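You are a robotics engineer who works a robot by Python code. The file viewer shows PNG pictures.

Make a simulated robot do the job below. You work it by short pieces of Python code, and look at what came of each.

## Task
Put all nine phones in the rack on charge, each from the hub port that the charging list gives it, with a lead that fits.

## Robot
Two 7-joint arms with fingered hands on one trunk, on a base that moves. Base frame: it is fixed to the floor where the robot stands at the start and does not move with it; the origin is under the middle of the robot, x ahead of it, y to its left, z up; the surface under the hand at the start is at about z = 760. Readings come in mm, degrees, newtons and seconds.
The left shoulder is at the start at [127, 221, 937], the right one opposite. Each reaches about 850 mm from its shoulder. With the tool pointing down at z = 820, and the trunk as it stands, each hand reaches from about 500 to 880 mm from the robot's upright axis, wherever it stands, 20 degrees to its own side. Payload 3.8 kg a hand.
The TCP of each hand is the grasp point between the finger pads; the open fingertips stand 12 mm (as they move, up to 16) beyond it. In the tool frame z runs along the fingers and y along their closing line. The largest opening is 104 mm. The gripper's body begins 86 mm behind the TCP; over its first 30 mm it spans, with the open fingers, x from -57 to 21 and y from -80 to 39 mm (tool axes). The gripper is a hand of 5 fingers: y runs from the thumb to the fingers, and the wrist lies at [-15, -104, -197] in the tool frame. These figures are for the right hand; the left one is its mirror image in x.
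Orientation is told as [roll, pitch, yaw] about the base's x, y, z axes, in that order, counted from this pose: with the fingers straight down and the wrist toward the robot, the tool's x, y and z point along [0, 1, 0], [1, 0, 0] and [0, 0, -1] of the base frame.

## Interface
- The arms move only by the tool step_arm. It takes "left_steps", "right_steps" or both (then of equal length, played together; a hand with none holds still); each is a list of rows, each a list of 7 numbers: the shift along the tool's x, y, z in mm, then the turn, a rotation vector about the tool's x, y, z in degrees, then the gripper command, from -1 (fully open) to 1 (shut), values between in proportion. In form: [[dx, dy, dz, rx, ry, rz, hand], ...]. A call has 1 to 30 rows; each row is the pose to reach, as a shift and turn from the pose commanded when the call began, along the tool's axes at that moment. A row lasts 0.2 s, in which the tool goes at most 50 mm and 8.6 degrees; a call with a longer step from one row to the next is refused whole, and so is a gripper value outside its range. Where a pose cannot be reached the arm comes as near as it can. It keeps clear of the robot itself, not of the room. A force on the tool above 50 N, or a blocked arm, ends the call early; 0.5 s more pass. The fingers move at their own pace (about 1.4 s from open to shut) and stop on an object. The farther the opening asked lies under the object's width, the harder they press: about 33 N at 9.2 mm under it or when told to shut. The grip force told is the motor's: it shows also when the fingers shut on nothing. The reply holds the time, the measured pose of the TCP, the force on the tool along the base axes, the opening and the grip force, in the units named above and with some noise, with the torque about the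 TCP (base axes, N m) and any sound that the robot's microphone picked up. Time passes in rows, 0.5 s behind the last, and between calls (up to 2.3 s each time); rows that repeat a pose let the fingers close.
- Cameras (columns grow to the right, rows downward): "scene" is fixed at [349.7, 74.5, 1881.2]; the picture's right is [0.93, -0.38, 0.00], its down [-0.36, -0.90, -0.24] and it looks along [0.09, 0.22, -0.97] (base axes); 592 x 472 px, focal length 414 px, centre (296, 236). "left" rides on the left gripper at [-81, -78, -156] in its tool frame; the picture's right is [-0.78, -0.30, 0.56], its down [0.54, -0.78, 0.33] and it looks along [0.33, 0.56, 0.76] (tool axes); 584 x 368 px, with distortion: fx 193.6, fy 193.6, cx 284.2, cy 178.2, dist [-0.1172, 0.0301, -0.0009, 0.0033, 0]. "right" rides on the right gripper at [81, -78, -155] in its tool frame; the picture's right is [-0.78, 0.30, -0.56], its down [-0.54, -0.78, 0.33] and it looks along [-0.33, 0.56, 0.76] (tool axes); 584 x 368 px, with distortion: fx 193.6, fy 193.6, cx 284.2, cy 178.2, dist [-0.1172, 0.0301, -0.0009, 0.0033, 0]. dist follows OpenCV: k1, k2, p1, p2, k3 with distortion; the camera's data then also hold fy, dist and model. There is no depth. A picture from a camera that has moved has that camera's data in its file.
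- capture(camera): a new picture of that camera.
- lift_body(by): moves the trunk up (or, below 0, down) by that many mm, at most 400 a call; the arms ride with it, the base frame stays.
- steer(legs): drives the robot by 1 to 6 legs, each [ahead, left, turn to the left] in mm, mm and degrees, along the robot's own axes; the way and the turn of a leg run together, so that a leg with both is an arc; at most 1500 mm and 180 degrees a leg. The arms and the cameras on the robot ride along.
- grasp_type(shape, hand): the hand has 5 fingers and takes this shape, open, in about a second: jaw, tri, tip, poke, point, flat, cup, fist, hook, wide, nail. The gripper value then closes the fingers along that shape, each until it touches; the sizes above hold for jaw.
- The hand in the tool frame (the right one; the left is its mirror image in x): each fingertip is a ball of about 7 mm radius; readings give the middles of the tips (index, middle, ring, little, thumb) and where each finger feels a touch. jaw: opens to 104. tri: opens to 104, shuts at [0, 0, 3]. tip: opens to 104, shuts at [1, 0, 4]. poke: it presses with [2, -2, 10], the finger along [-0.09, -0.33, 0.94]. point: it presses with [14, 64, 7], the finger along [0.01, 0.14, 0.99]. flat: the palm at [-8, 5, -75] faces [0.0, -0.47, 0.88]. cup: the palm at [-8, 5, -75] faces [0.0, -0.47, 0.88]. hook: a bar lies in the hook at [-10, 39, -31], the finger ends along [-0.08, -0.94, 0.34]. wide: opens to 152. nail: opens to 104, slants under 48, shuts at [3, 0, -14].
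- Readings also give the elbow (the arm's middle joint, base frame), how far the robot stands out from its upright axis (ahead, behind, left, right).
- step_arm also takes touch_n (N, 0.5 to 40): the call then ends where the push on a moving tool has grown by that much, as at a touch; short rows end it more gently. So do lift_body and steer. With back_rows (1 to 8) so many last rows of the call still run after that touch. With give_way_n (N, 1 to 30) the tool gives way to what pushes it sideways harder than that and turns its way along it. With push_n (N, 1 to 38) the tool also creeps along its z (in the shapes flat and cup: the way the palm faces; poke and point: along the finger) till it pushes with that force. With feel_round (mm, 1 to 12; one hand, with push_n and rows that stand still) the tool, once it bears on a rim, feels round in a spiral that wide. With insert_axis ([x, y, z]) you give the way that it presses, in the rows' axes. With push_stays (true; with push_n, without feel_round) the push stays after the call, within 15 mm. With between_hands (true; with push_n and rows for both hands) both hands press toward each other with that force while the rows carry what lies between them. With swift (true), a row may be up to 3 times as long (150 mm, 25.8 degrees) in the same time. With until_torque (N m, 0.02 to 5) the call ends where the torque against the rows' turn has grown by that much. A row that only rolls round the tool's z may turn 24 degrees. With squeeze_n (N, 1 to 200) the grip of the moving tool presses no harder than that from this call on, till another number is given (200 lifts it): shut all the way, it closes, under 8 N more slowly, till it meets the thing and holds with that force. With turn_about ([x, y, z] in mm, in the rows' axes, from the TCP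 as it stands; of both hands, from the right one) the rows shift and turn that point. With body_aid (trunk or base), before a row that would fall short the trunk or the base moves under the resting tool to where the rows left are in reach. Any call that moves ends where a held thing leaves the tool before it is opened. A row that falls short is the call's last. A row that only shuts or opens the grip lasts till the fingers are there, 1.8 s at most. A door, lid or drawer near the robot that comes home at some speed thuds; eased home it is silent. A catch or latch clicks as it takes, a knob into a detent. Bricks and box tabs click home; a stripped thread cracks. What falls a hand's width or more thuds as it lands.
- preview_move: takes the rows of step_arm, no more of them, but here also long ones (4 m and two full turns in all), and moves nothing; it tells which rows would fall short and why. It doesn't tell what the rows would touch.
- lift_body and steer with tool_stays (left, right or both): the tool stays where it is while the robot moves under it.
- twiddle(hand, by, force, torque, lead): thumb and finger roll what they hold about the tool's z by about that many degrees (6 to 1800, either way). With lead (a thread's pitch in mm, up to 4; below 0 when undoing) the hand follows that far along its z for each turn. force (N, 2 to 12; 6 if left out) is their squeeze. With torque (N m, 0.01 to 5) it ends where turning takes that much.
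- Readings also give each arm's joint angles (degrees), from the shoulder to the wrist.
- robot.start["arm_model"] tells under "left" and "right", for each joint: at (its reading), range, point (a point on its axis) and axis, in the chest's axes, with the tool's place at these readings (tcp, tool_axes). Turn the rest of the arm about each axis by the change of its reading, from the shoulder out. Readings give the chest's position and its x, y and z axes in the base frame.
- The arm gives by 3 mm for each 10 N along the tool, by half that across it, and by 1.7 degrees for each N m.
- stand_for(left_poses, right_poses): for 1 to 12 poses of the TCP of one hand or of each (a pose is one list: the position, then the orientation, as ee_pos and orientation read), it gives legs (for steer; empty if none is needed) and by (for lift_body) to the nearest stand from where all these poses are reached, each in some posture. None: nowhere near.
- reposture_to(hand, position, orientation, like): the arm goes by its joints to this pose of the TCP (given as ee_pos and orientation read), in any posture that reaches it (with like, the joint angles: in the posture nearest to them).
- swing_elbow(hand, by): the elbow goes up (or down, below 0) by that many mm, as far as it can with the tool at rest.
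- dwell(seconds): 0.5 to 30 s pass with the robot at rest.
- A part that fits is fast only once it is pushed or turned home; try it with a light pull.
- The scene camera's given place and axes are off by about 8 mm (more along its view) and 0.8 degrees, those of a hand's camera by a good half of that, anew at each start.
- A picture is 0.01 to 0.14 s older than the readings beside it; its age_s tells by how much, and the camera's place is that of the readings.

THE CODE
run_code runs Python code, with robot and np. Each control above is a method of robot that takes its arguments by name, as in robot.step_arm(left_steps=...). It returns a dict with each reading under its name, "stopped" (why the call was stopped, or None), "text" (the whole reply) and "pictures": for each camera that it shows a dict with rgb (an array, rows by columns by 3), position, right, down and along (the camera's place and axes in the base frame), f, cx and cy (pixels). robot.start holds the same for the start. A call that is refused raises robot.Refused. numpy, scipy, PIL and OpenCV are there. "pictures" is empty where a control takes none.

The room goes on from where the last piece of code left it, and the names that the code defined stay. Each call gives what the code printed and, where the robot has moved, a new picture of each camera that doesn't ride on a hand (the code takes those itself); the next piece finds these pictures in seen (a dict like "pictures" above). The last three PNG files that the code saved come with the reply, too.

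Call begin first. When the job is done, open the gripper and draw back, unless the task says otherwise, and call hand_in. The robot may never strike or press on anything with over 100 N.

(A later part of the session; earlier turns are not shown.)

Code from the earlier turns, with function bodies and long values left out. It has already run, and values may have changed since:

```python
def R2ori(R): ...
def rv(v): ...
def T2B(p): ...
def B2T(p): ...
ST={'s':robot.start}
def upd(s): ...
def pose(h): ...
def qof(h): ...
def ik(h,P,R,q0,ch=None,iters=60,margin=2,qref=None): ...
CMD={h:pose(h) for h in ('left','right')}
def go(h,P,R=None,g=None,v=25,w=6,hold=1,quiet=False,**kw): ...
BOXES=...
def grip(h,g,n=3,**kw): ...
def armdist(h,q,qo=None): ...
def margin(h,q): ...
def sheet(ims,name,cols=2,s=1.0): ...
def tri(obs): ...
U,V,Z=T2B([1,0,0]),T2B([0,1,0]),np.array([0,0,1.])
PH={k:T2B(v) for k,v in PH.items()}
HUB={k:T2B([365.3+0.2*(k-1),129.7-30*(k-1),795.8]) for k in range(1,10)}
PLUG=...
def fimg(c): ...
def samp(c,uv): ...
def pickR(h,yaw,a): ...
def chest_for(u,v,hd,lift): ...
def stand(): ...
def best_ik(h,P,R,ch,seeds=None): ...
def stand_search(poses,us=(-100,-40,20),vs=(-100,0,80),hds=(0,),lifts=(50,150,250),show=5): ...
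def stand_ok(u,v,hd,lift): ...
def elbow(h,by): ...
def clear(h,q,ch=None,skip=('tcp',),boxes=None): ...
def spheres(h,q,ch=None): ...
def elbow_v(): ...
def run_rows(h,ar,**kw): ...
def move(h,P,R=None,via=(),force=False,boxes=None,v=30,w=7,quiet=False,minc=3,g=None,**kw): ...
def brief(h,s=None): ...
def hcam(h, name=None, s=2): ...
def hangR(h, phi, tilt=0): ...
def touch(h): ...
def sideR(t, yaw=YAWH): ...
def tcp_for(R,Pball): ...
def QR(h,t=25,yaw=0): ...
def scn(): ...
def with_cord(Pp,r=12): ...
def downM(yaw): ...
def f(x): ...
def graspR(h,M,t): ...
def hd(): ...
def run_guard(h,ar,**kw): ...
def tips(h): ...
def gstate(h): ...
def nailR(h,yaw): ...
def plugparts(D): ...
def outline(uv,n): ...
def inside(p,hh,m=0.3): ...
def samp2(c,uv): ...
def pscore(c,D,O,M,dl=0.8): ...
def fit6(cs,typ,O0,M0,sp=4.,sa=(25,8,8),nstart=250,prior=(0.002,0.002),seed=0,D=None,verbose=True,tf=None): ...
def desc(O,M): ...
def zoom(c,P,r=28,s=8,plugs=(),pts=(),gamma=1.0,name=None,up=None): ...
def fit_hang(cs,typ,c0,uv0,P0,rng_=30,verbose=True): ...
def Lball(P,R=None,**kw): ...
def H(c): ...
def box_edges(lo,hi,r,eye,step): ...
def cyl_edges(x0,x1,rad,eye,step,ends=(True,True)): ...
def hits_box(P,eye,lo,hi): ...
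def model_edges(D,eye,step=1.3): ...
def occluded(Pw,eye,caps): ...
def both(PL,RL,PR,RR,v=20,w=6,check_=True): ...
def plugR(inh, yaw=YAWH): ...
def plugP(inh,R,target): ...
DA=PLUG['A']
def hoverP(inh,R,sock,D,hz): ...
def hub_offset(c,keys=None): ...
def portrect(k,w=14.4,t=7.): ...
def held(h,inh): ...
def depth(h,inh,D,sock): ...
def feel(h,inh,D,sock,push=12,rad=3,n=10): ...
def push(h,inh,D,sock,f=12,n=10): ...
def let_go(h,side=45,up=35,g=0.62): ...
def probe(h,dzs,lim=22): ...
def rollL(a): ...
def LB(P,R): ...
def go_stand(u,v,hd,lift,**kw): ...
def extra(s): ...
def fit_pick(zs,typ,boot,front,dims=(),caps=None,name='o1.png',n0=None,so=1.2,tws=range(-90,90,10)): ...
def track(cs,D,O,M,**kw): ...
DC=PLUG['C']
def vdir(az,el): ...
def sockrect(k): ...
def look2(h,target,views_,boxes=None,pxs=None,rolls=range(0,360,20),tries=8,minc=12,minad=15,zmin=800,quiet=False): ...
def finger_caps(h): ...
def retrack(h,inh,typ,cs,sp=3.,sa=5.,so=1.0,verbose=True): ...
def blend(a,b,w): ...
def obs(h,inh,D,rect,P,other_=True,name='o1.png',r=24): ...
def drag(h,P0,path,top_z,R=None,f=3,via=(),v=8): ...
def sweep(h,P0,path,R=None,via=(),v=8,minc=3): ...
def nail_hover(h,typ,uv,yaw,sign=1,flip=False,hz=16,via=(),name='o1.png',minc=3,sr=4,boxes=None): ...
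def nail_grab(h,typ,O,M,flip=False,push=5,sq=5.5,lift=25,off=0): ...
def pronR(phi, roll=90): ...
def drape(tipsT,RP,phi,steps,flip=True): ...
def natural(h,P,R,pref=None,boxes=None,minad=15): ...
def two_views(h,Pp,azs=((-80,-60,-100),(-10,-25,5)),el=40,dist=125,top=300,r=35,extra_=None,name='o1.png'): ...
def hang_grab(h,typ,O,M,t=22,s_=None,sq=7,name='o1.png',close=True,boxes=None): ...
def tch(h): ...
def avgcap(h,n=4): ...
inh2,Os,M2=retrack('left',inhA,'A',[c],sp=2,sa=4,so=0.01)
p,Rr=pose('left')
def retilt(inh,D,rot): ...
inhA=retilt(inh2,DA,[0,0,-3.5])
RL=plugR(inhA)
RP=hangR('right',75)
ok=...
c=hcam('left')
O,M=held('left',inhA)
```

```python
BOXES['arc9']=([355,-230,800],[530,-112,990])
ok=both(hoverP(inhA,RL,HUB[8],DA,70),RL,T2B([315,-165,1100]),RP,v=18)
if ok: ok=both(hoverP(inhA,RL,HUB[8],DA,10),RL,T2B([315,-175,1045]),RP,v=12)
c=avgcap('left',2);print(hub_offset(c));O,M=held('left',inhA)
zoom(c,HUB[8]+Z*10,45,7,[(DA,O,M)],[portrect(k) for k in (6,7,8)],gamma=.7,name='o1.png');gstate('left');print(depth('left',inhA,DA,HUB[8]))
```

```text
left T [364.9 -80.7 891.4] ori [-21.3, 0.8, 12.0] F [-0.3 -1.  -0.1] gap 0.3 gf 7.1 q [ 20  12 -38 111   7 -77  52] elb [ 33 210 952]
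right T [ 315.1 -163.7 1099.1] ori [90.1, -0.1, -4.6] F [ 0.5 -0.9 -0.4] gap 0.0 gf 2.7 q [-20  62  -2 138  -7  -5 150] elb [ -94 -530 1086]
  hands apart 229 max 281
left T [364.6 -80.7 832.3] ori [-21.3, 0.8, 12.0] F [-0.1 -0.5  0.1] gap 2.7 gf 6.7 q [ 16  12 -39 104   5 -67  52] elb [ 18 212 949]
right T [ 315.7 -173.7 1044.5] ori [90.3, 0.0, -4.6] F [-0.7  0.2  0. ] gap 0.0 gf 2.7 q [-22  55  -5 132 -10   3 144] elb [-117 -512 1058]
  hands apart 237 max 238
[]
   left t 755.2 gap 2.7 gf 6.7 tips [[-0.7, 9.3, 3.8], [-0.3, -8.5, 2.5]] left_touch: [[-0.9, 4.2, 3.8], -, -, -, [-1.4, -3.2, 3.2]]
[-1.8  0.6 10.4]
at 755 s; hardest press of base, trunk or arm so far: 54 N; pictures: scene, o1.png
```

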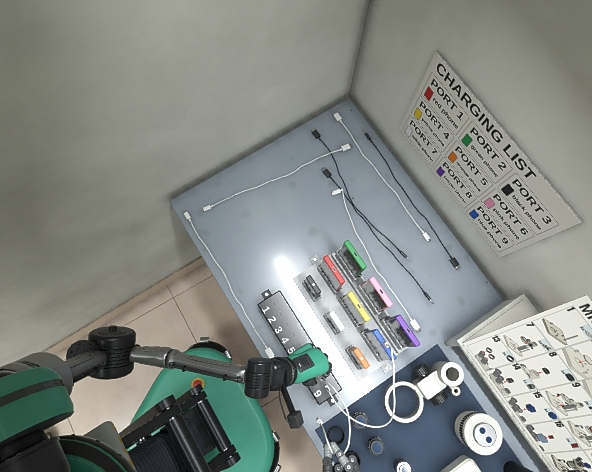

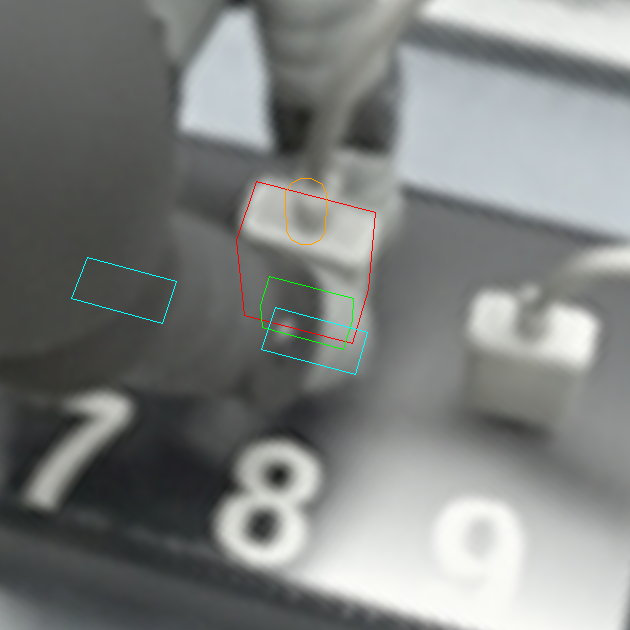

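```python
import inspect
print(inhA, DA, DC, PLUG)
print(depth('left',inhA,DA,HUB[8]))
```

```text
(array([ 7.47323028,  0.53219957, 16.46892928]), array([[ 0.36416961,  0.93100949, -0.02453195],
       [ 0.0143978 ,  0.02070967,  0.99968186],
       [ 0.93122135, -0.36440696, -0.00586266]])) {'L': 23.7, 'W': 15.3, 'T': 8.4, 'sl': 8.0, 'sw': 12.0, 'st': 4.5, 'bl': 8.0, 'bw': 5.0, 'parts': (array([[-23.7 ,  -7.65,  -4.2 ],
       [-23.7 ,  -7.65,   4.2 ],
       [-23.7 ,   7.65,  -4.2 ],
       [-23.7 ,   7.65,   4.2 ],
       [  0.  ,  -7.65,  -4.2 ],
       [  0.  ,  -7.65,   4.2 ],
       [  0.  ,   7.65,  -4.2 ],
       [  0.  ,   7.65,   4.2 ]]), array([[ 0.  , -6.  , -2.25],
       [ 0.  , -6.  ,  2.25],
       [ 0.  ,  6.  , -2.25],
       [ 0.  ,  6.  ,  2.25],
       [ 8.  , -6.  , -2.25],
       [ 8.  , -6.  ,  2.25],
       [ 8.  ,  6.  , -2.25],
       [ 8.  ,  6.  ,  2.25]]), array([[-31.7       ,   2.5       ,   0.        ],
       [-31.7       ,   2.16506351,   1.25      ],
       [-31.7       ,   1.25      ,   2.16506351],
       [-31.7       ,   0.        ,   2.5       ],
       [-31.7       ,  -1.25      ,   2.16506351],
       [-31.7       ,  -2.16506351,   1.25      ],
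       [-31.7       ,  -2.5       ,   0.        ],
       [-31.7       ,  -2.16506351,  -1.25      ],
       [-31.7       ,  -1.25      ,  -2.16506351],
       [-31.7       ,  -0.        ,  -2.5       ],
       [-31.7       ,   1.25      ,  -2.16506351],
       [-31.7       ,   2.16506351,  -1.25      ],
       [-23.7       ,   2.5       ,   0.        ],
       [-23.7       ,   2.16506351,   1.25      ],
       [-23.7       ,   1.25      ,   2.16506351],
       [-23.7       ,   0.        ,   2.5       ],
       [-23.7       ,  -1.25      ,   2.16506351],
       [-23.7       ,  -2.16506351,   1.25      ],
       [-23.7       ,  -2.5       ,   0.        ],
       [-23.7       ,  -2.16506351,  -1.25      ],
       [-23.7       ,  -1.25      ,  -2.16506351],
       [-23.7       ,  -0.        ,  -2.5       ],
       [-23.7       ,   1.25      ,  -2.16506351],
       [-23.7       ,   2.16506351,  -1.25      ]])), 'key': [23.7, 15.3, 8.4, 8.0, 12.0, 4.5]} {'L': 20.5, 'W': 11.2, 'T': 7.0, 'sl': 6.3, 'sw': 8.3, 'st': 2.6, 'bl': 8.0, 'bw': 4.6, 'parts': (array([[-20.5,  -5.6,  -3.5],
       [-20.5,  -5.6,   3.5],
       [-20.5,   5.6,  -3.5],
       [-20.5,   5.6,   3.5],
       [  0. ,  -5.6,  -3.5],
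       [  0. ,  -5.6,   3.5],
       [  0. ,   5.6,  -3.5],
       [  0. ,   5.6,   3.5]]), array([[ 0.  , -4.15, -1.3 ],
       [ 0.  , -4.15,  1.3 ],
       [ 0.  ,  4.15, -1.3 ],
       [ 0.  ,  4.15,  1.3 ],
       [ 6.3 , -4.15, -1.3 ],
       [ 6.3 , -4.15,  1.3 ],
       [ 6.3 ,  4.15, -1.3 ],
       [ 6.3 ,  4.15,  1.3 ]]), array([[-28.5       ,   2.3       ,   0.        ],
       [-28.5       ,   1.99185843,   1.15      ],
       [-28.5       ,   1.15      ,   1.99185843],
       [-28.5       ,   0.        ,   2.3       ],
       [-28.5       ,  -1.15      ,   1.99185843],
       [-28.5       ,  -1.99185843,   1.15      ],
       [-28.5       ,  -2.3       ,   0.        ],
       [-28.5       ,  -1.99185843,  -1.15      ],
       [-28.5       ,  -1.15      ,  -1.99185843],
       [-28.5       ,  -0.        ,  -2.3       ],
       [-28.5       ,   1.15      ,  -1.99185843],
       [-28.5       ,   1.99185843,  -1.15      ],
       [-20.5       ,   2.3       ,   0.        ],
       [-20.5       ,   1.99185843,   1.15      ],
       [-20.5       ,   1.15      ,   1.99185843],
       [-20.5       ,   0.        ,   2.3       ],
       [-20.5       ,  -1.15      ,   1.99185843],
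       [-20.5       ,  -1.99185843,   1.15      ],
       [-20.5       ,  -2.3       ,   0.        ],
       [-20.5       ,  -1.99185843,  -1.15      ],
       [-20.5       ,  -1.15      ,  -1.99185843],
       [-20.5       ,  -0.        ,  -2.3       ],
       [-20.5       ,   1.15      ,  -1.99185843],
       [-20.5       ,   1.99185843,  -1.15      ]])), 'key': [20.5, 11.2, 7.0, 6.3, 8.3, 2.6], 'r': 1.1} {'C': {'L': 20.5, 'W': 11.2, 'T': 7.0, 'sl': 6.3, 'sw': 8.3, 'st': 2.6, 'bl': 8.0, 'bw': 4.6, 'parts': (array([[-20.5,  -5.6,  -3.5],
       [-20.5,  -5.6,   3.5],
       [-20.5,   5.6,  -3.5],
       [-20.5,   5.6,   3.5],
       [  0. ,  -5.6,  -3.5],
       [  0. ,  -5.6,   3.5],
       [  0. ,   5.6,  -3.5],
       [  0. ,   5.6,   3.5]]), array([[ 0.  , -4.15, -1.3 ],
       [ 0.  , -4.15,  1.3 ],
       [ 0.  ,  4.15, -1.3 ],
       [ 0.  ,  4.15,  1.3 ],
       [ 6.3 , -4.15, -1.3 ],
       [ 6.3 , -4.15,  1.3 ],
       [ 6.3 ,  4.15, -1.3 ],
       [ 6.3 ,  4.15,  1.3 ]]), array([[-28.5       ,   2.3       ,   0.        ],
       [-28.5       ,   1.99185843,   1.15      ],
       [-28.5       ,   1.15      ,   1.99185843],
       [-28.5       ,   0.        ,   2.3       ],
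       [-28.5       ,  -1.15      ,   1.99185843],
       [-28.5       ,  -1.99185843,   1.15      ],
       [-28.5       ,  -2.3       ,   0.        ],
       [-28.5       ,  -1.99185843,  -1.15      ],
       [-28.5       ,  -1.15      ,  -1.99185843],
       [-28.5       ,  -0.        ,  -2.3       ],
       [-28.5       ,   1.15      ,  -1.99185843],
       [-28.5       ,   1.99185843,  -1.15      ],
       [-20.5       ,   2.3       ,   0.        ],
       [-20.5       ,   1.99185843,   1.15      ],
       [-20.5       ,   1.15      ,   1.99185843],
       [-20.5       ,   0.        ,   2.3       ],
       [-20.5       ,  -1.15      ,   1.99185843],
       [-20.5       ,  -1.99185843,   1.15      ],
       [-20.5       ,  -2.3       ,   0.        ],
       [-20.5       ,  -1.99185843,  -1.15      ],
       [-20.5       ,  -1.15      ,  -1.99185843],
       [-20.5       ,  -0.        ,  -2.3       ],
       [-20.5       ,   1.15      ,  -1.99185843],
       [-20.5       ,   1.99185843,  -1.15      ]])), 'key': [20.5, 11.2, 7.0, 6.3, 8.3, 2.6], 'r': 1.1}, 'A': {'L': 23.7, 'W': 15.3, 'T': 8.4, 'sl': 8.0, 'sw': 12.0, 'st': 4.5, 'bl': 8.0, 'bw': 5.0, 'parts': (array([[-23.7 ,  -7.65,  -4.2 ],
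       [-23.7 ,  -7.65,   4.2 ],
       [-23.7 ,   7.65,  -4.2 ],
       [-23.7 ,   7.65,   4.2 ],
       [  0.  ,  -7.65,  -4.2 ],
       [  0.  ,  -7.65,   4.2 ],
       [  0.  ,   7.65,  -4.2 ],
       [  0.  ,   7.65,   4.2 ]]), array([[ 0.  , -6.  , -2.25],
       [ 0.  , -6.  ,  2.25],
       [ 0.  ,  6.  , -2.25],
       [ 0.  ,  6.  ,  2.25],
       [ 8.  , -6.  , -2.25],
       [ 8.  , -6.  ,  2.25],
       [ 8.  ,  6.  , -2.25],
       [ 8.  ,  6.  ,  2.25]]), array([[-31.7       ,   2.5       ,   0.        ],
       [-31.7       ,   2.16506351,   1.25      ],
       [-31.7       ,   1.25      ,   2.16506351],
       [-31.7       ,   0.        ,   2.5       ],
       [-31.7       ,  -1.25      ,   2.16506351],
       [-31.7       ,  -2.16506351,   1.25      ],
       [-31.7       ,  -2.5       ,   0.        ],
       [-31.7       ,  -2.16506351,  -1.25      ],
       [-31.7       ,  -1.25      ,  -2.16506351],
       [-31.7       ,  -0.        ,  -2.5       ],
       [-31.7       ,   1.25      ,  -2.16506351],
       [-31.7       ,   2.16506351,  -1.25      ],
       [-23.7       ,   2.5       ,   0.        ],
       [-23.7       ,   2.16506351,   1.25      ],
       [-23.7       ,   1.25      ,   2.16506351],
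       [-23.7       ,   0.        ,   2.5       ],
       [-23.7       ,  -1.25      ,   2.16506351],
       [-23.7       ,  -2.16506351,   1.25      ],
       [-23.7       ,  -2.5       ,   0.        ],
       [-23.7       ,  -2.16506351,  -1.25      ],
       [-23.7       ,  -1.25      ,  -2.16506351],
       [-23.7       ,  -0.        ,  -2.5       ],
       [-23.7       ,   1.25      ,  -2.16506351],
       [-23.7       ,   2.16506351,  -1.25      ]])), 'key': [23.7, 15.3, 8.4, 8.0, 12.0, 4.5]}, 'B': {'L': 22.0, 'W': 8.0, 'T': 8.0, 'sl': 9.0, 'sw': 3.5, 'st': 3.5, 'round': True, 'bl': 8.0, 'bw': 4.6}}
[-1.8  0.6 10.4]
at 755 s; hardest press of base, trunk or arm so far: 54 N; pictures: none, as the robot has not moved
```

```python
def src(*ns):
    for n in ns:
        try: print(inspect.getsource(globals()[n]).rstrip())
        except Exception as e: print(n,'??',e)
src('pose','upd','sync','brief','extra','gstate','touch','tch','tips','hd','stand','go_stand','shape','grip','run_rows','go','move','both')
```

```text
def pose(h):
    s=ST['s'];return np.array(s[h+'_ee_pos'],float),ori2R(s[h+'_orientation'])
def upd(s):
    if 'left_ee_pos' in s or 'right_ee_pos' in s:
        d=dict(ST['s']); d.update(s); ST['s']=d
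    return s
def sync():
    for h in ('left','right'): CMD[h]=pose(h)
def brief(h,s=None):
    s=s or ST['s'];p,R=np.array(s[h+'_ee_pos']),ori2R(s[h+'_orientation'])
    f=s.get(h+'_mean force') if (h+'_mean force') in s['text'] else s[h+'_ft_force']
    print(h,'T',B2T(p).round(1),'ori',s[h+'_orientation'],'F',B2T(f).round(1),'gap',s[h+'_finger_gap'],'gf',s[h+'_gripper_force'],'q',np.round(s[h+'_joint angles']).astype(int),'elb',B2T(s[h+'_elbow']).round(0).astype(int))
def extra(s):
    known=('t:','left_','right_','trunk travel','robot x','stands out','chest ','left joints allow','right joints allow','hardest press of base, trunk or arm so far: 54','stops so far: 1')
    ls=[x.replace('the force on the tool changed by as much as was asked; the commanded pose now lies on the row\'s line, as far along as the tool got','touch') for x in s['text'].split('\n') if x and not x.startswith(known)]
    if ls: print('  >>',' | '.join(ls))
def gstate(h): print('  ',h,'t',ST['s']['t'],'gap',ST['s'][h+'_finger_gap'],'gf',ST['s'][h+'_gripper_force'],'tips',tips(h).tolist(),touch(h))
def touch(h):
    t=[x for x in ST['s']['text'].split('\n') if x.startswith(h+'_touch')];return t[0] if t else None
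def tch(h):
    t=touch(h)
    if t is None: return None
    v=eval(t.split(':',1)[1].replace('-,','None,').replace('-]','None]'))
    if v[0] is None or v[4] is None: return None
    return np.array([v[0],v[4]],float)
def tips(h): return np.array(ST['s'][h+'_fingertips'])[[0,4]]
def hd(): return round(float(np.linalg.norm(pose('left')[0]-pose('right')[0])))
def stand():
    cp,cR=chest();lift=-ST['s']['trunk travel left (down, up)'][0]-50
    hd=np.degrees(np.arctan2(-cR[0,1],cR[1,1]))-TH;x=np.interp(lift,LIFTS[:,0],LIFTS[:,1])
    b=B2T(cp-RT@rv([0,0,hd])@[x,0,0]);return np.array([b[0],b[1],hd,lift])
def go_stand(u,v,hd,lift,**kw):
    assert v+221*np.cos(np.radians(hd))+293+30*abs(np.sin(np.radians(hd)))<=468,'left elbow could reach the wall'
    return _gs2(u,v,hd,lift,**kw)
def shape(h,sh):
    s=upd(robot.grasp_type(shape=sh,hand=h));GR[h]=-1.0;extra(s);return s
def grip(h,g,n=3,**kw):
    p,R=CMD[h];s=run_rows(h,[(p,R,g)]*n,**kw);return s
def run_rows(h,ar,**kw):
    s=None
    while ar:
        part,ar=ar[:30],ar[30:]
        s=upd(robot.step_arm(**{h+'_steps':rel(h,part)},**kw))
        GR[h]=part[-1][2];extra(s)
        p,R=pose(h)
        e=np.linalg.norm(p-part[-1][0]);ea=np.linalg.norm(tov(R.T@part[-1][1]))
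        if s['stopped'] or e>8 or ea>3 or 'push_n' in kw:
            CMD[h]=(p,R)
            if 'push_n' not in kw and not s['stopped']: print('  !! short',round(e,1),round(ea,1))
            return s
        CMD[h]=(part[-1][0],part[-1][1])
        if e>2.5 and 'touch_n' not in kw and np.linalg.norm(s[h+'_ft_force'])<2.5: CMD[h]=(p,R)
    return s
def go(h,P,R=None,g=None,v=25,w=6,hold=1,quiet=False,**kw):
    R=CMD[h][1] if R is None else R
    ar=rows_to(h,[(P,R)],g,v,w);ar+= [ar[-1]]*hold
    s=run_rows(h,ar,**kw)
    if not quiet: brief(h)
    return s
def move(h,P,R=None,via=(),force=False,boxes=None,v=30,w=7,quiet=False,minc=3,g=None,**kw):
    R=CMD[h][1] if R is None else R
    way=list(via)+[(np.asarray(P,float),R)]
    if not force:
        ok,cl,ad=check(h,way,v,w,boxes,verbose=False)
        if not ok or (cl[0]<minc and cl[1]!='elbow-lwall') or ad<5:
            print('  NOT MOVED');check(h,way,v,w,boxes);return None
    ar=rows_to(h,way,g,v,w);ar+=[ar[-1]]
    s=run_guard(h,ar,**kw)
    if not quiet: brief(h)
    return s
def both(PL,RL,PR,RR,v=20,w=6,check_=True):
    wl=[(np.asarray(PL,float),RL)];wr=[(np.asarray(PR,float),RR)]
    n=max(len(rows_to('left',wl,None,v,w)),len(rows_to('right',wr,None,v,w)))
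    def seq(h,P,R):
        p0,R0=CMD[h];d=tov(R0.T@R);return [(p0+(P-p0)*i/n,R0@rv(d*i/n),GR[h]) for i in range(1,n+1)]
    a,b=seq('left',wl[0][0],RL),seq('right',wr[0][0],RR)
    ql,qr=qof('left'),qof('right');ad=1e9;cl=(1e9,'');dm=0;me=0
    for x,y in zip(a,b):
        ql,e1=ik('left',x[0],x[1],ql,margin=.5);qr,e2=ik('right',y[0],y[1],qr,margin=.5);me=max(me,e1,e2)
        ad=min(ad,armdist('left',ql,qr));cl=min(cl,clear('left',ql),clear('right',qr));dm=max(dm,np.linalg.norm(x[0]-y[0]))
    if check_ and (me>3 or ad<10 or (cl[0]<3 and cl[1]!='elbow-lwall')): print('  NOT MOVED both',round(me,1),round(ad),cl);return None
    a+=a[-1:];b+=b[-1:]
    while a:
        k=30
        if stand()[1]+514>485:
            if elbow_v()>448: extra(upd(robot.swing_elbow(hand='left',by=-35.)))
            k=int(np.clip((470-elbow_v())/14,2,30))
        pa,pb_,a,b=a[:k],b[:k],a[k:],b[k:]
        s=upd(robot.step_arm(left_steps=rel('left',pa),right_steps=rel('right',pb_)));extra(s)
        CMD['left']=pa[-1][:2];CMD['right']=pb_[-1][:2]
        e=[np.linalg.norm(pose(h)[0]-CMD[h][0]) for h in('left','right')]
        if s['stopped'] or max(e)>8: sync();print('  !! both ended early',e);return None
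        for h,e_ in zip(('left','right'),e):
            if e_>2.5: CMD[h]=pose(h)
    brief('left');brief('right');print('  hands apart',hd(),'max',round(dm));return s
at 755 s; hardest press of base, trunk or arm so far: 54 N; pictures: none, as the robot has not moved
```

```python
h='left'
go(h,CMD[h][0]+U*2.3-V*0.3-Z*4,v=5);print(depth(h,inhA,DA,HUB[8]))
grip(h,1.0,3,squeeze_n=20);gstate(h)
c=hcam(h);O,M=held(h,inhA);print(hub_offset(c))
zoom(c,HUB[8]+Z*8,26,12,[(DA,O,M)],[portrect(8)],gamma=.8,name='o1.png');None
```

```text
left T [367.3 -81.7 827.1] ori [-21.3, 0.8, 12.0] F [ 0.3  0.1 -0.6] gap 2.7 gf 7.0 q [ 17  12 -40 104   5 -66  53] elb [ 22 213 948]
[ 0.8 -0.4  5.2]
   left t 757.3 gap 2.7 gf 19.8 tips [[-0.8, 8.0, 3.3], [-1.0, -8.0, 2.8]] left_touch: [[-1.5, 4.2, 3.6], -, -, -, [-0.7, -3.7, 2.9]]
[(5, [-0.27, -1.93])]
at 757 s; hardest press of base, trunk or arm so far: 54 N; pictures: scene, o1.png
```

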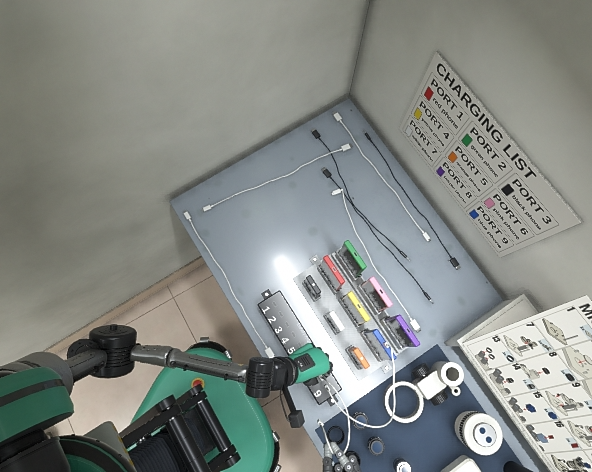

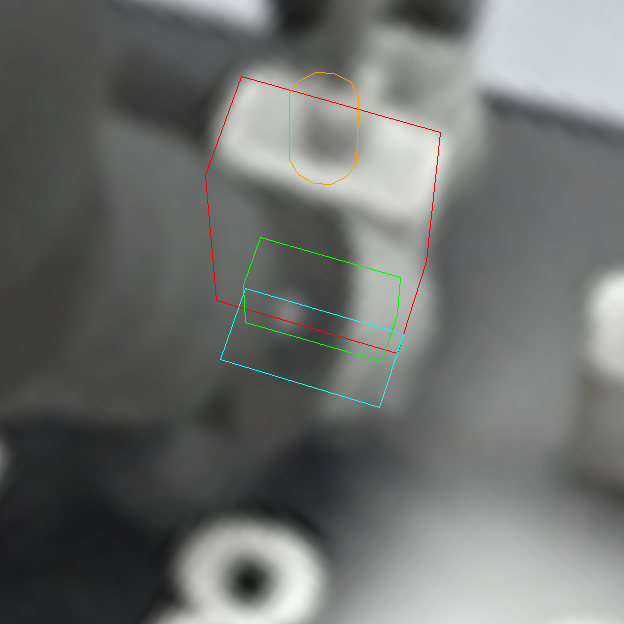

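```python
go(h,CMD[h][0]-V*1.2-U*0.3,v=3,quiet=True)
go(h,CMD[h][0]-Z*11,v=1.0,touch_n=4);print(depth(h,inhA,DA,HUB[8]))
feel(h,inhA,DA,HUB[8],push=17,rad=3)
c=hcam(h);O,M=held(h,inhA)
zoom(c,HUB[8]+Z*8,26,12,[(DA,O,M)],[portrect(8)],gamma=.8,name='o1.png');None
```

```text
>> stopped in row 10 (left hand): touch
left T [367.3 -82.1 820.3] ori [-21.3, 0.8, 12.0] F [0.5 0.3 1.4] gap 2.5 gf 20.0 q [ 16  12 -40 103   5 -65  53] elb [ 18 213 950]
[ 0.8 -0.8 -1.6]
  >> the left tool went since the first touch: [0.7, 0.1, -6.4] | heard: snap | stopped in row 10 (left hand): it sank and bears again, or is held from two sides; the commanded pose is now the measured one
left T [367.5 -84.5 812.5] ori [-21.5, 0.3, 12.0] F [ 0.9 -1.   6.1] gap 2.5 gf 20.0 q [ 16  12 -40 101   4 -63  52] elb [ 15 211 947]
  tip vs socket [ 1.2 -3.3 -9.4]
   left t 765.2 gap 2.5 gf 20.0 tips [[-0.8, 8.0, 3.3], [-1.0, -9.4, 2.4]] left_touch: [[-0.8, 4.6, 3.7], -, -, -, [-1.2, -4.2, 3.1]]
at 765 s; hardest press of base, trunk or arm so far: 54 N; pictures: scene, o1.png
```

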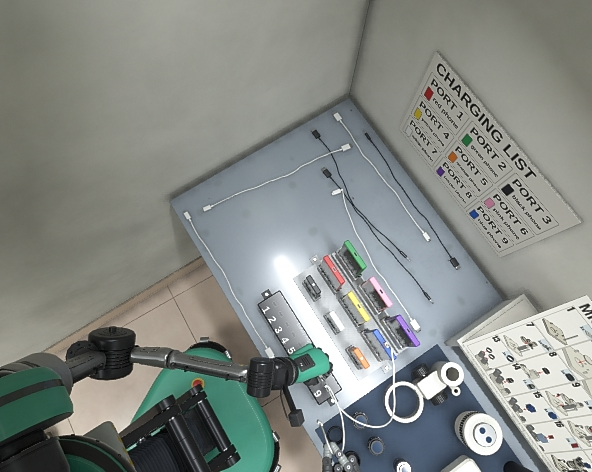

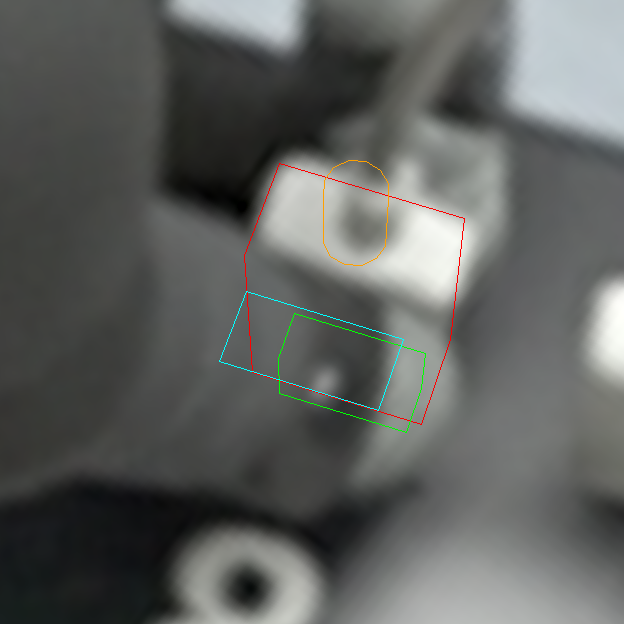

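```python
let_go('left')
go('left',CMD['left'][0]+Z*45+V*45,v=15)
c=hcam('left','o1.png');c2=hcam('right','o2.png')
```

```text
left T [368.8 -38.1 844.7] ori [-21.6, 0.3, 12.0] F [-0.6 -0.2  0.6] gap 19.9 gf 0.2 q [ 15  18 -35 109  11 -67  50] elb [ 10 243 953]
left T [368.8   5.7 891. ] ori [-21.5, 0.3, 11.9] F [ 0.7 -0.4  0.5] gap 19.9 gf 0.1 q [ 15  24 -29 117  19 -73  47] elb [  8 274 964]
at 772 s; hardest press of base, trunk or arm so far: 54 N; pictures: scene, o1.png, o2.png
```

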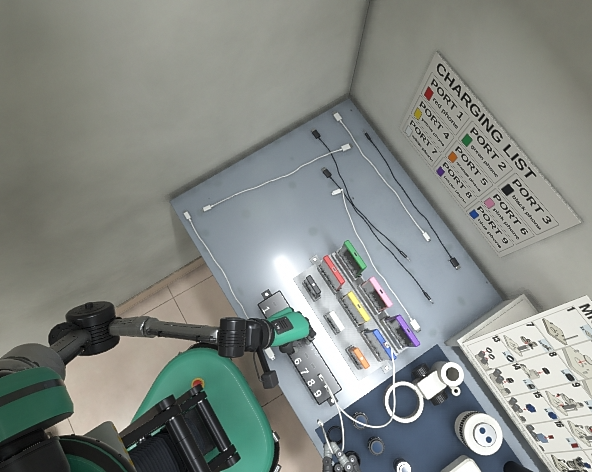

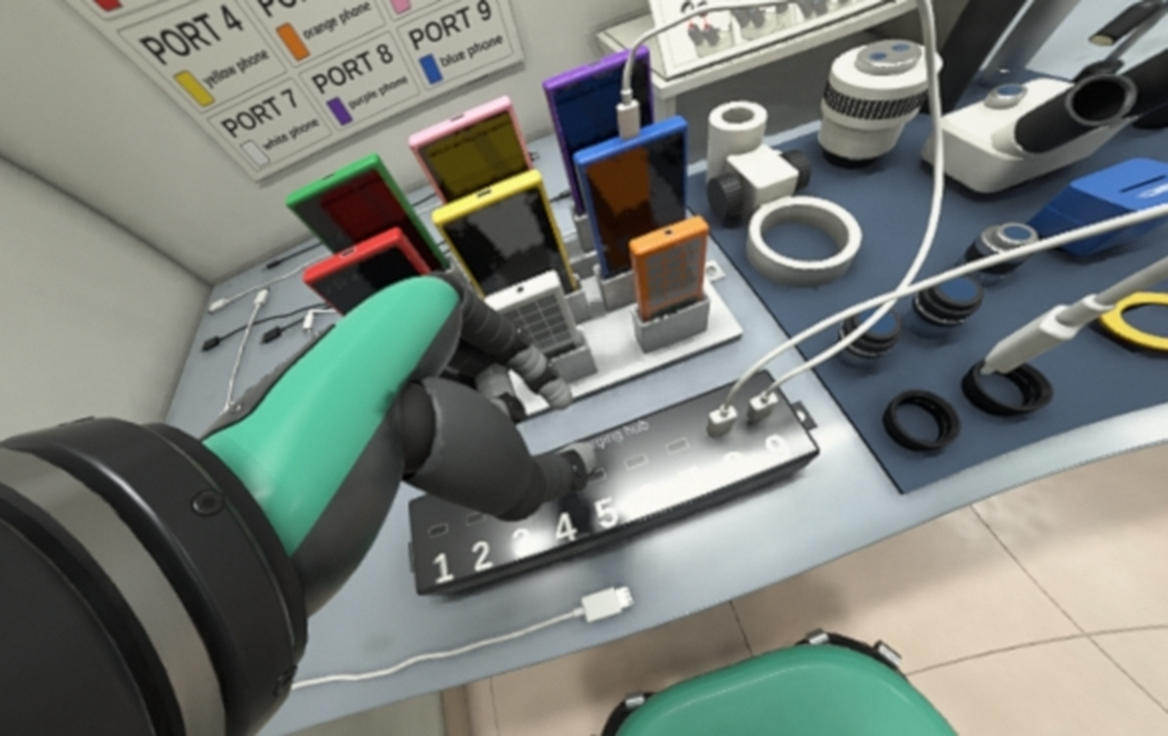

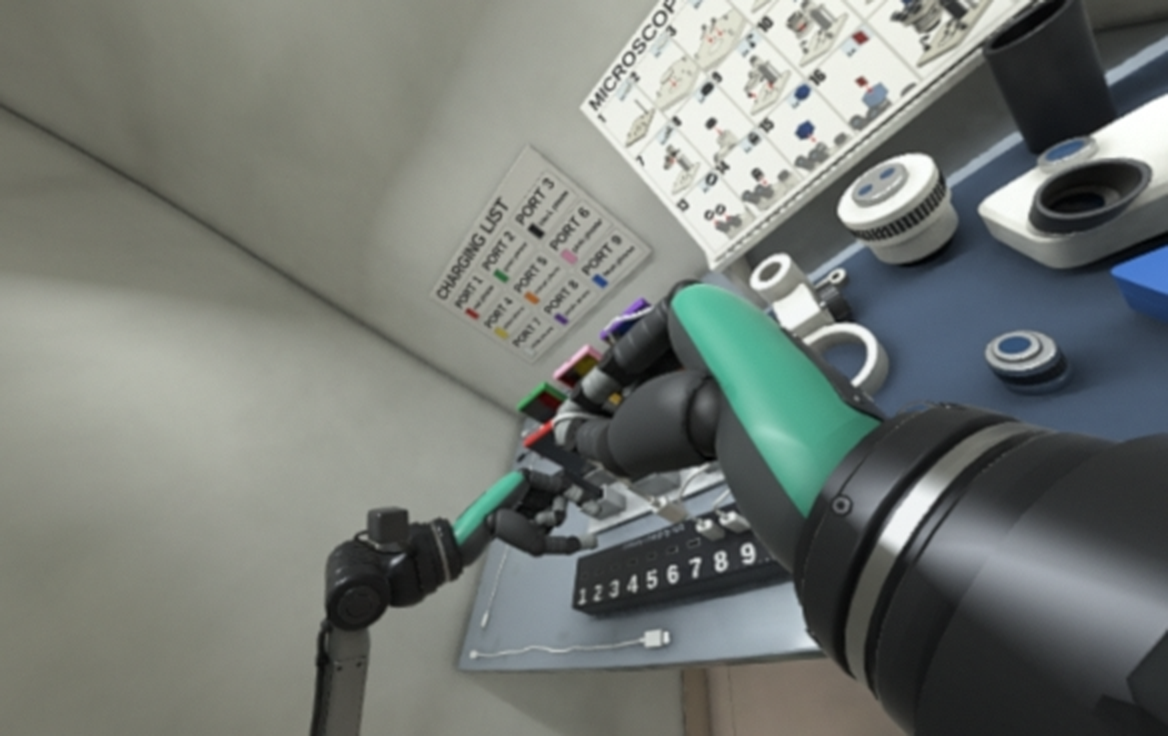

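```python
move('left',T2B([370,150,950]),CMD['left'][1])
move('right',T2B([385,10,1062]),RP,v=14)
upd(robot.dwell(seconds=2))
c=hcam('left','o1.png');c2=hcam('right','o2.png')
print(B2T(pose('right')[0]), ST['s']['right_ft_force'])
```

```text
left T [371.5 149.6 948.6] ori [-21.5, 0.3, 11.9] F [-0.1 -0.3  0.2] gap 19.8 gf 0.1 q [ 10  40  -7 122  44 -74  36] elb [ -13  354 1003]
right T [ 385.8   11.5 1063.5] ori [90.2, -0.1, -4.6] F [-0.8 -0.3 -0.3] gap 0.0 gf 3.0 q [ 21  30 -45 118 -11 -22 133] elb [  32 -399  980]
[ 385.75417001   11.49436024 1063.6       ] [-0.5, -0.4, -0.2]
at 780 s; hardest press of base, trunk or arm so far: 54 N; pictures: scene, o1.png, o2.png
```

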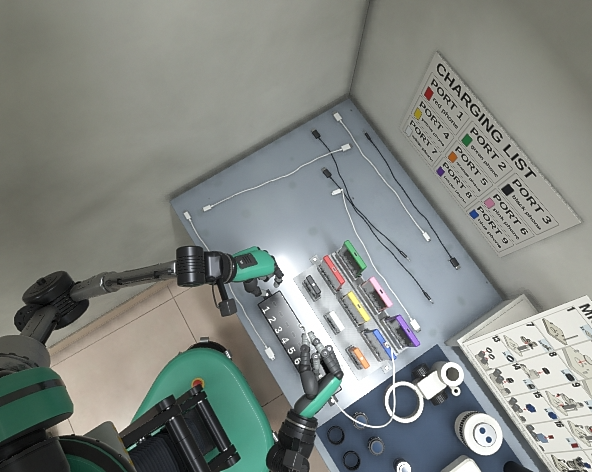

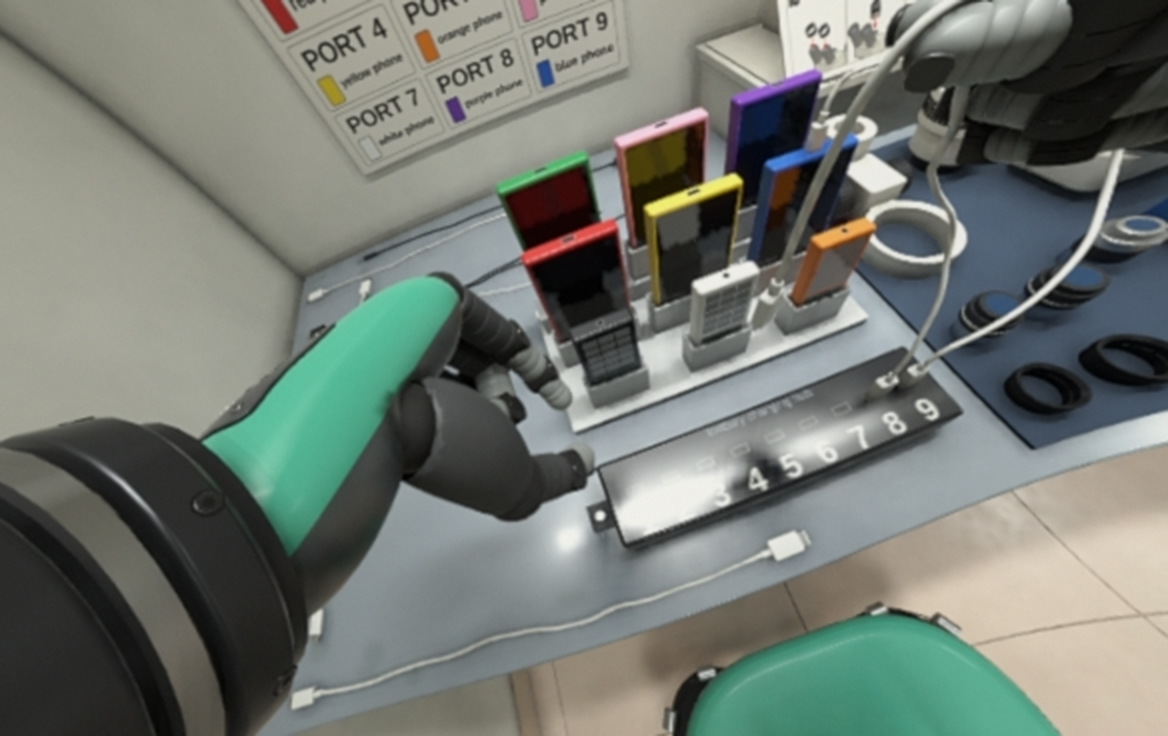

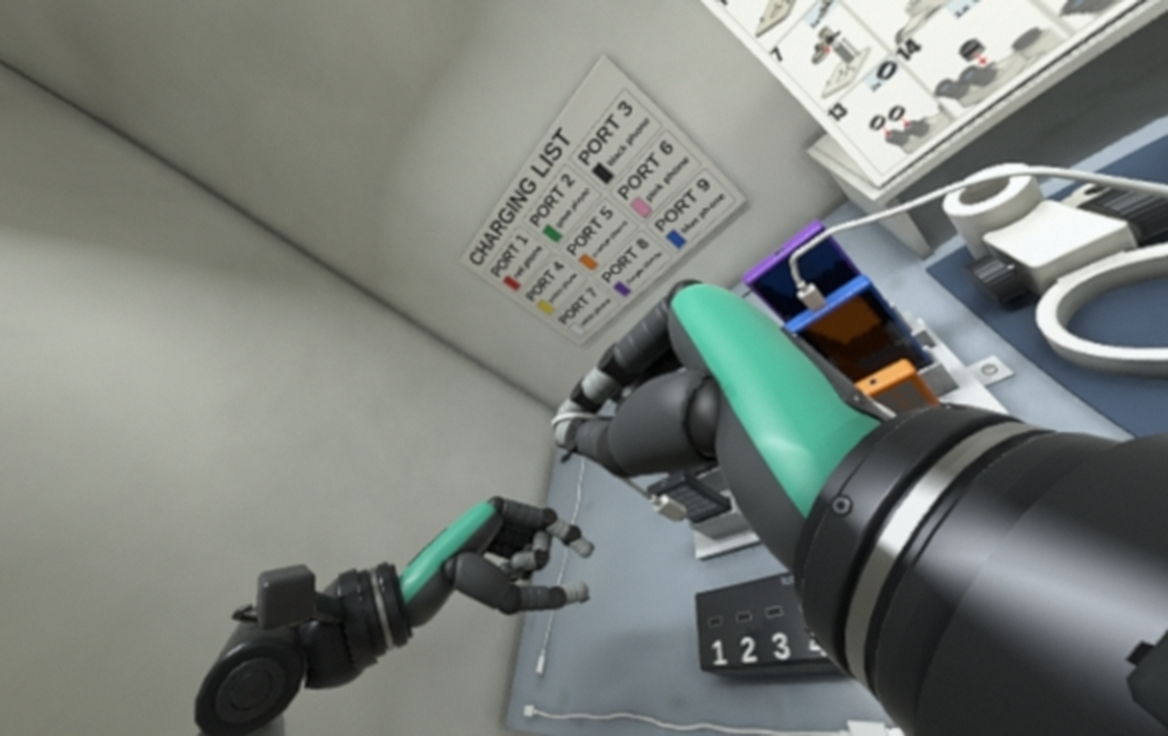

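```python
Pp,e=tri([(c,(766/2,308/2)),(c2,(668/2,507/2))]) if True else None
print(B2T(Pp),e)
zs=two_views('left',Pp,top=130)
```

```text
[386.47713496  40.35624498 960.35045564] [2.2, 1.6]
   view (-80, 40, 125, (480, 120))
   view (-10, 40, 125, (390, 160))
at 783 s; hardest press of base, trunk or arm so far: 54 N; pictures: scene, o1.png
```

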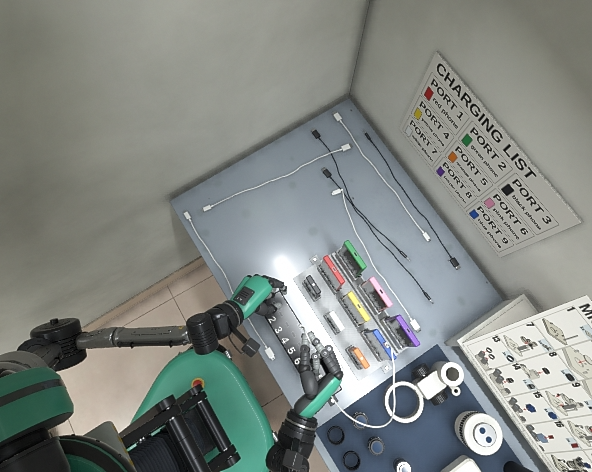

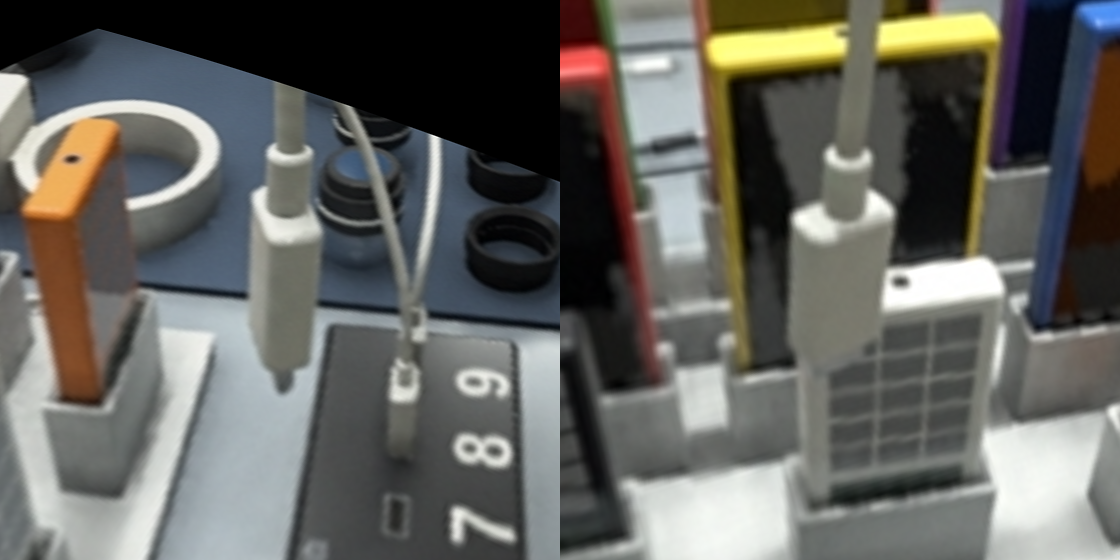

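```python
O,M=fit_pick(zs,'C',[(290,155),(848-560,158)],[(281,340),(836-560,340)])
```

```text
length 28.3 model 28.5
  q [5.35, 5.34, 5.34, 5.19]
  track inl 0.57 offs [0.3 0.3] moved 0.0 [-0.2 -0.   0.1] {}
  plug O [386.8  41.2 950.5] axis [ 0.048  0.045 -0.998] normal yaw 18.1
at 783 s; hardest press of base, trunk or arm so far: 54 N; pictures: o1.png
```

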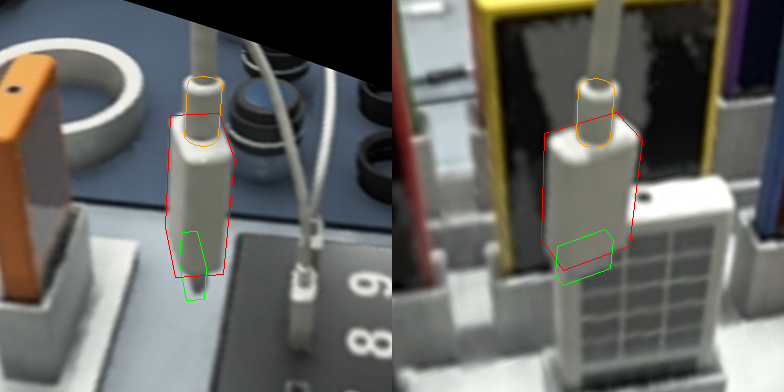

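```python
inhC=hang_grab('left','C',O,M,t=22,s_=12.5)
if inhC is not None:
    RL=plugR(inhC);P=hoverP(inhC,RL,PH['purple'],DC,-6.3);print(B2T(P),R2ori(RL))
    q,e=ik('left',P,RL,qof('left'));print(q.round(),e,clear('left',q),margin('left',q))
```

```text
track inl 0.85 offs [0.] moved 1.4 [-0.5  0.   0.8] {}
   left t 790.1 gap 10.4 gf 7.0 tips [[-1.4, 8.0, 3.4], [-0.7, -10.3, 2.1]] left_touch: [[-1.5, 3.4, 3.0], -, -, -, [-1.7, -4.2, 2.3]]
  inh [ 6.1 -0.4 15.6] ball along axis 13.7 across 0.8
[578.36804862 -88.86243854 968.23482001] [-23.14581677  -0.12178773  10.45923756]
[ 59.  -2. -32.  57.  25. -63.  36.] 0.015083747359310612 (30, 'h2-row3') 21.301584776205964
at 792 s; hardest press of base, trunk or arm so far: 54 N; pictures: scene, o1.png
```

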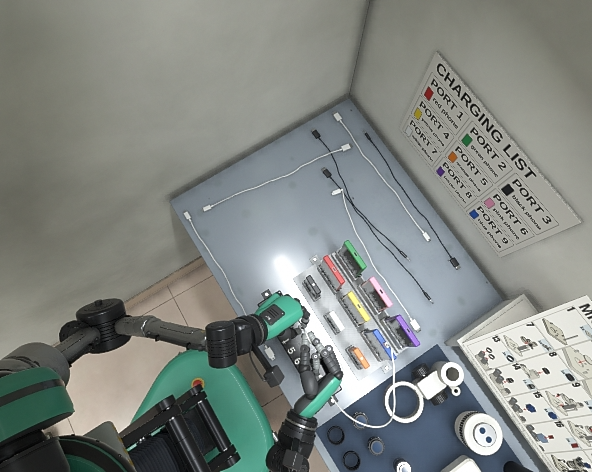

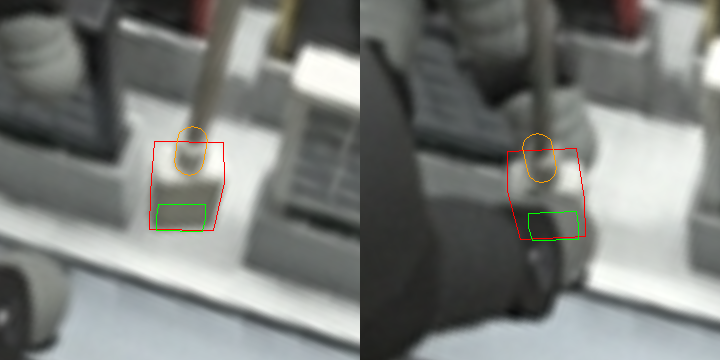

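```python
Ph=hoverP(inhC,RL,PH['purple'],DC,38);print(B2T(Ph))
bx0=BOXES.pop('arc9')
r=both(T2B([420,15,1010]),RL,T2B([395,-55,1068]),RP,v=12)
if r: r=both(T2B([520,-35,1020]),RL,T2B([475,-105,1065]),RP,v=12)
gstate('left')
c=hcam('left','o1.png');c2=hcam('right','o2.png')
```

```text
[ 578.36804862  -88.86243854 1012.53482001]
left T [ 419.1   14.4 1009.6] ori [-23.2, -0.4, 10.7] F [-1.3  0.5 -0.4] gap 10.4 gf 6.9 q [ 33  20 -24 114  30 -86  44] elb [ 90 260 998]
right T [ 395.3  -53.9 1068.2] ori [90.3, 0.0, -4.5] F [ 0.3 -0.7  0.9] gap 0.0 gf 3.3 q [ 20  42 -40 120  -6 -16 137] elb [  16 -454 1010]
  hands apart 93 max 96
left T [ 518.2  -35.8 1019.9] ori [-23.2, -0.4, 10.7] F [-0.2 -0.6 -0.9] gap 8.0 gf 7.5 q [ 52  12 -33  85  31 -77  43] elb [ 164  220 1056]
right T [ 475.1 -104.5 1064.7] ori [90.3, 0.0, -4.5] F [ 0.1 -0.4 -0.1] gap 0.0 gf 3.6 q [ 34  46 -46 104   4  -4 138] elb [  59 -467 1047]
  hands apart 93 max 95
   left t 796.6 gap 8.0 gf 7.5 tips [[-1.1, 6.6, 3.2], [-0.7, -10.3, 2.1]] left_touch: [[-1.1, 2.3, 3.5], -, -, -, [0.3, -3.6, 2.1]]
at 797 s; hardest press of base, trunk or arm so far: 54 N; pictures: scene, o1.png, o2.png
```

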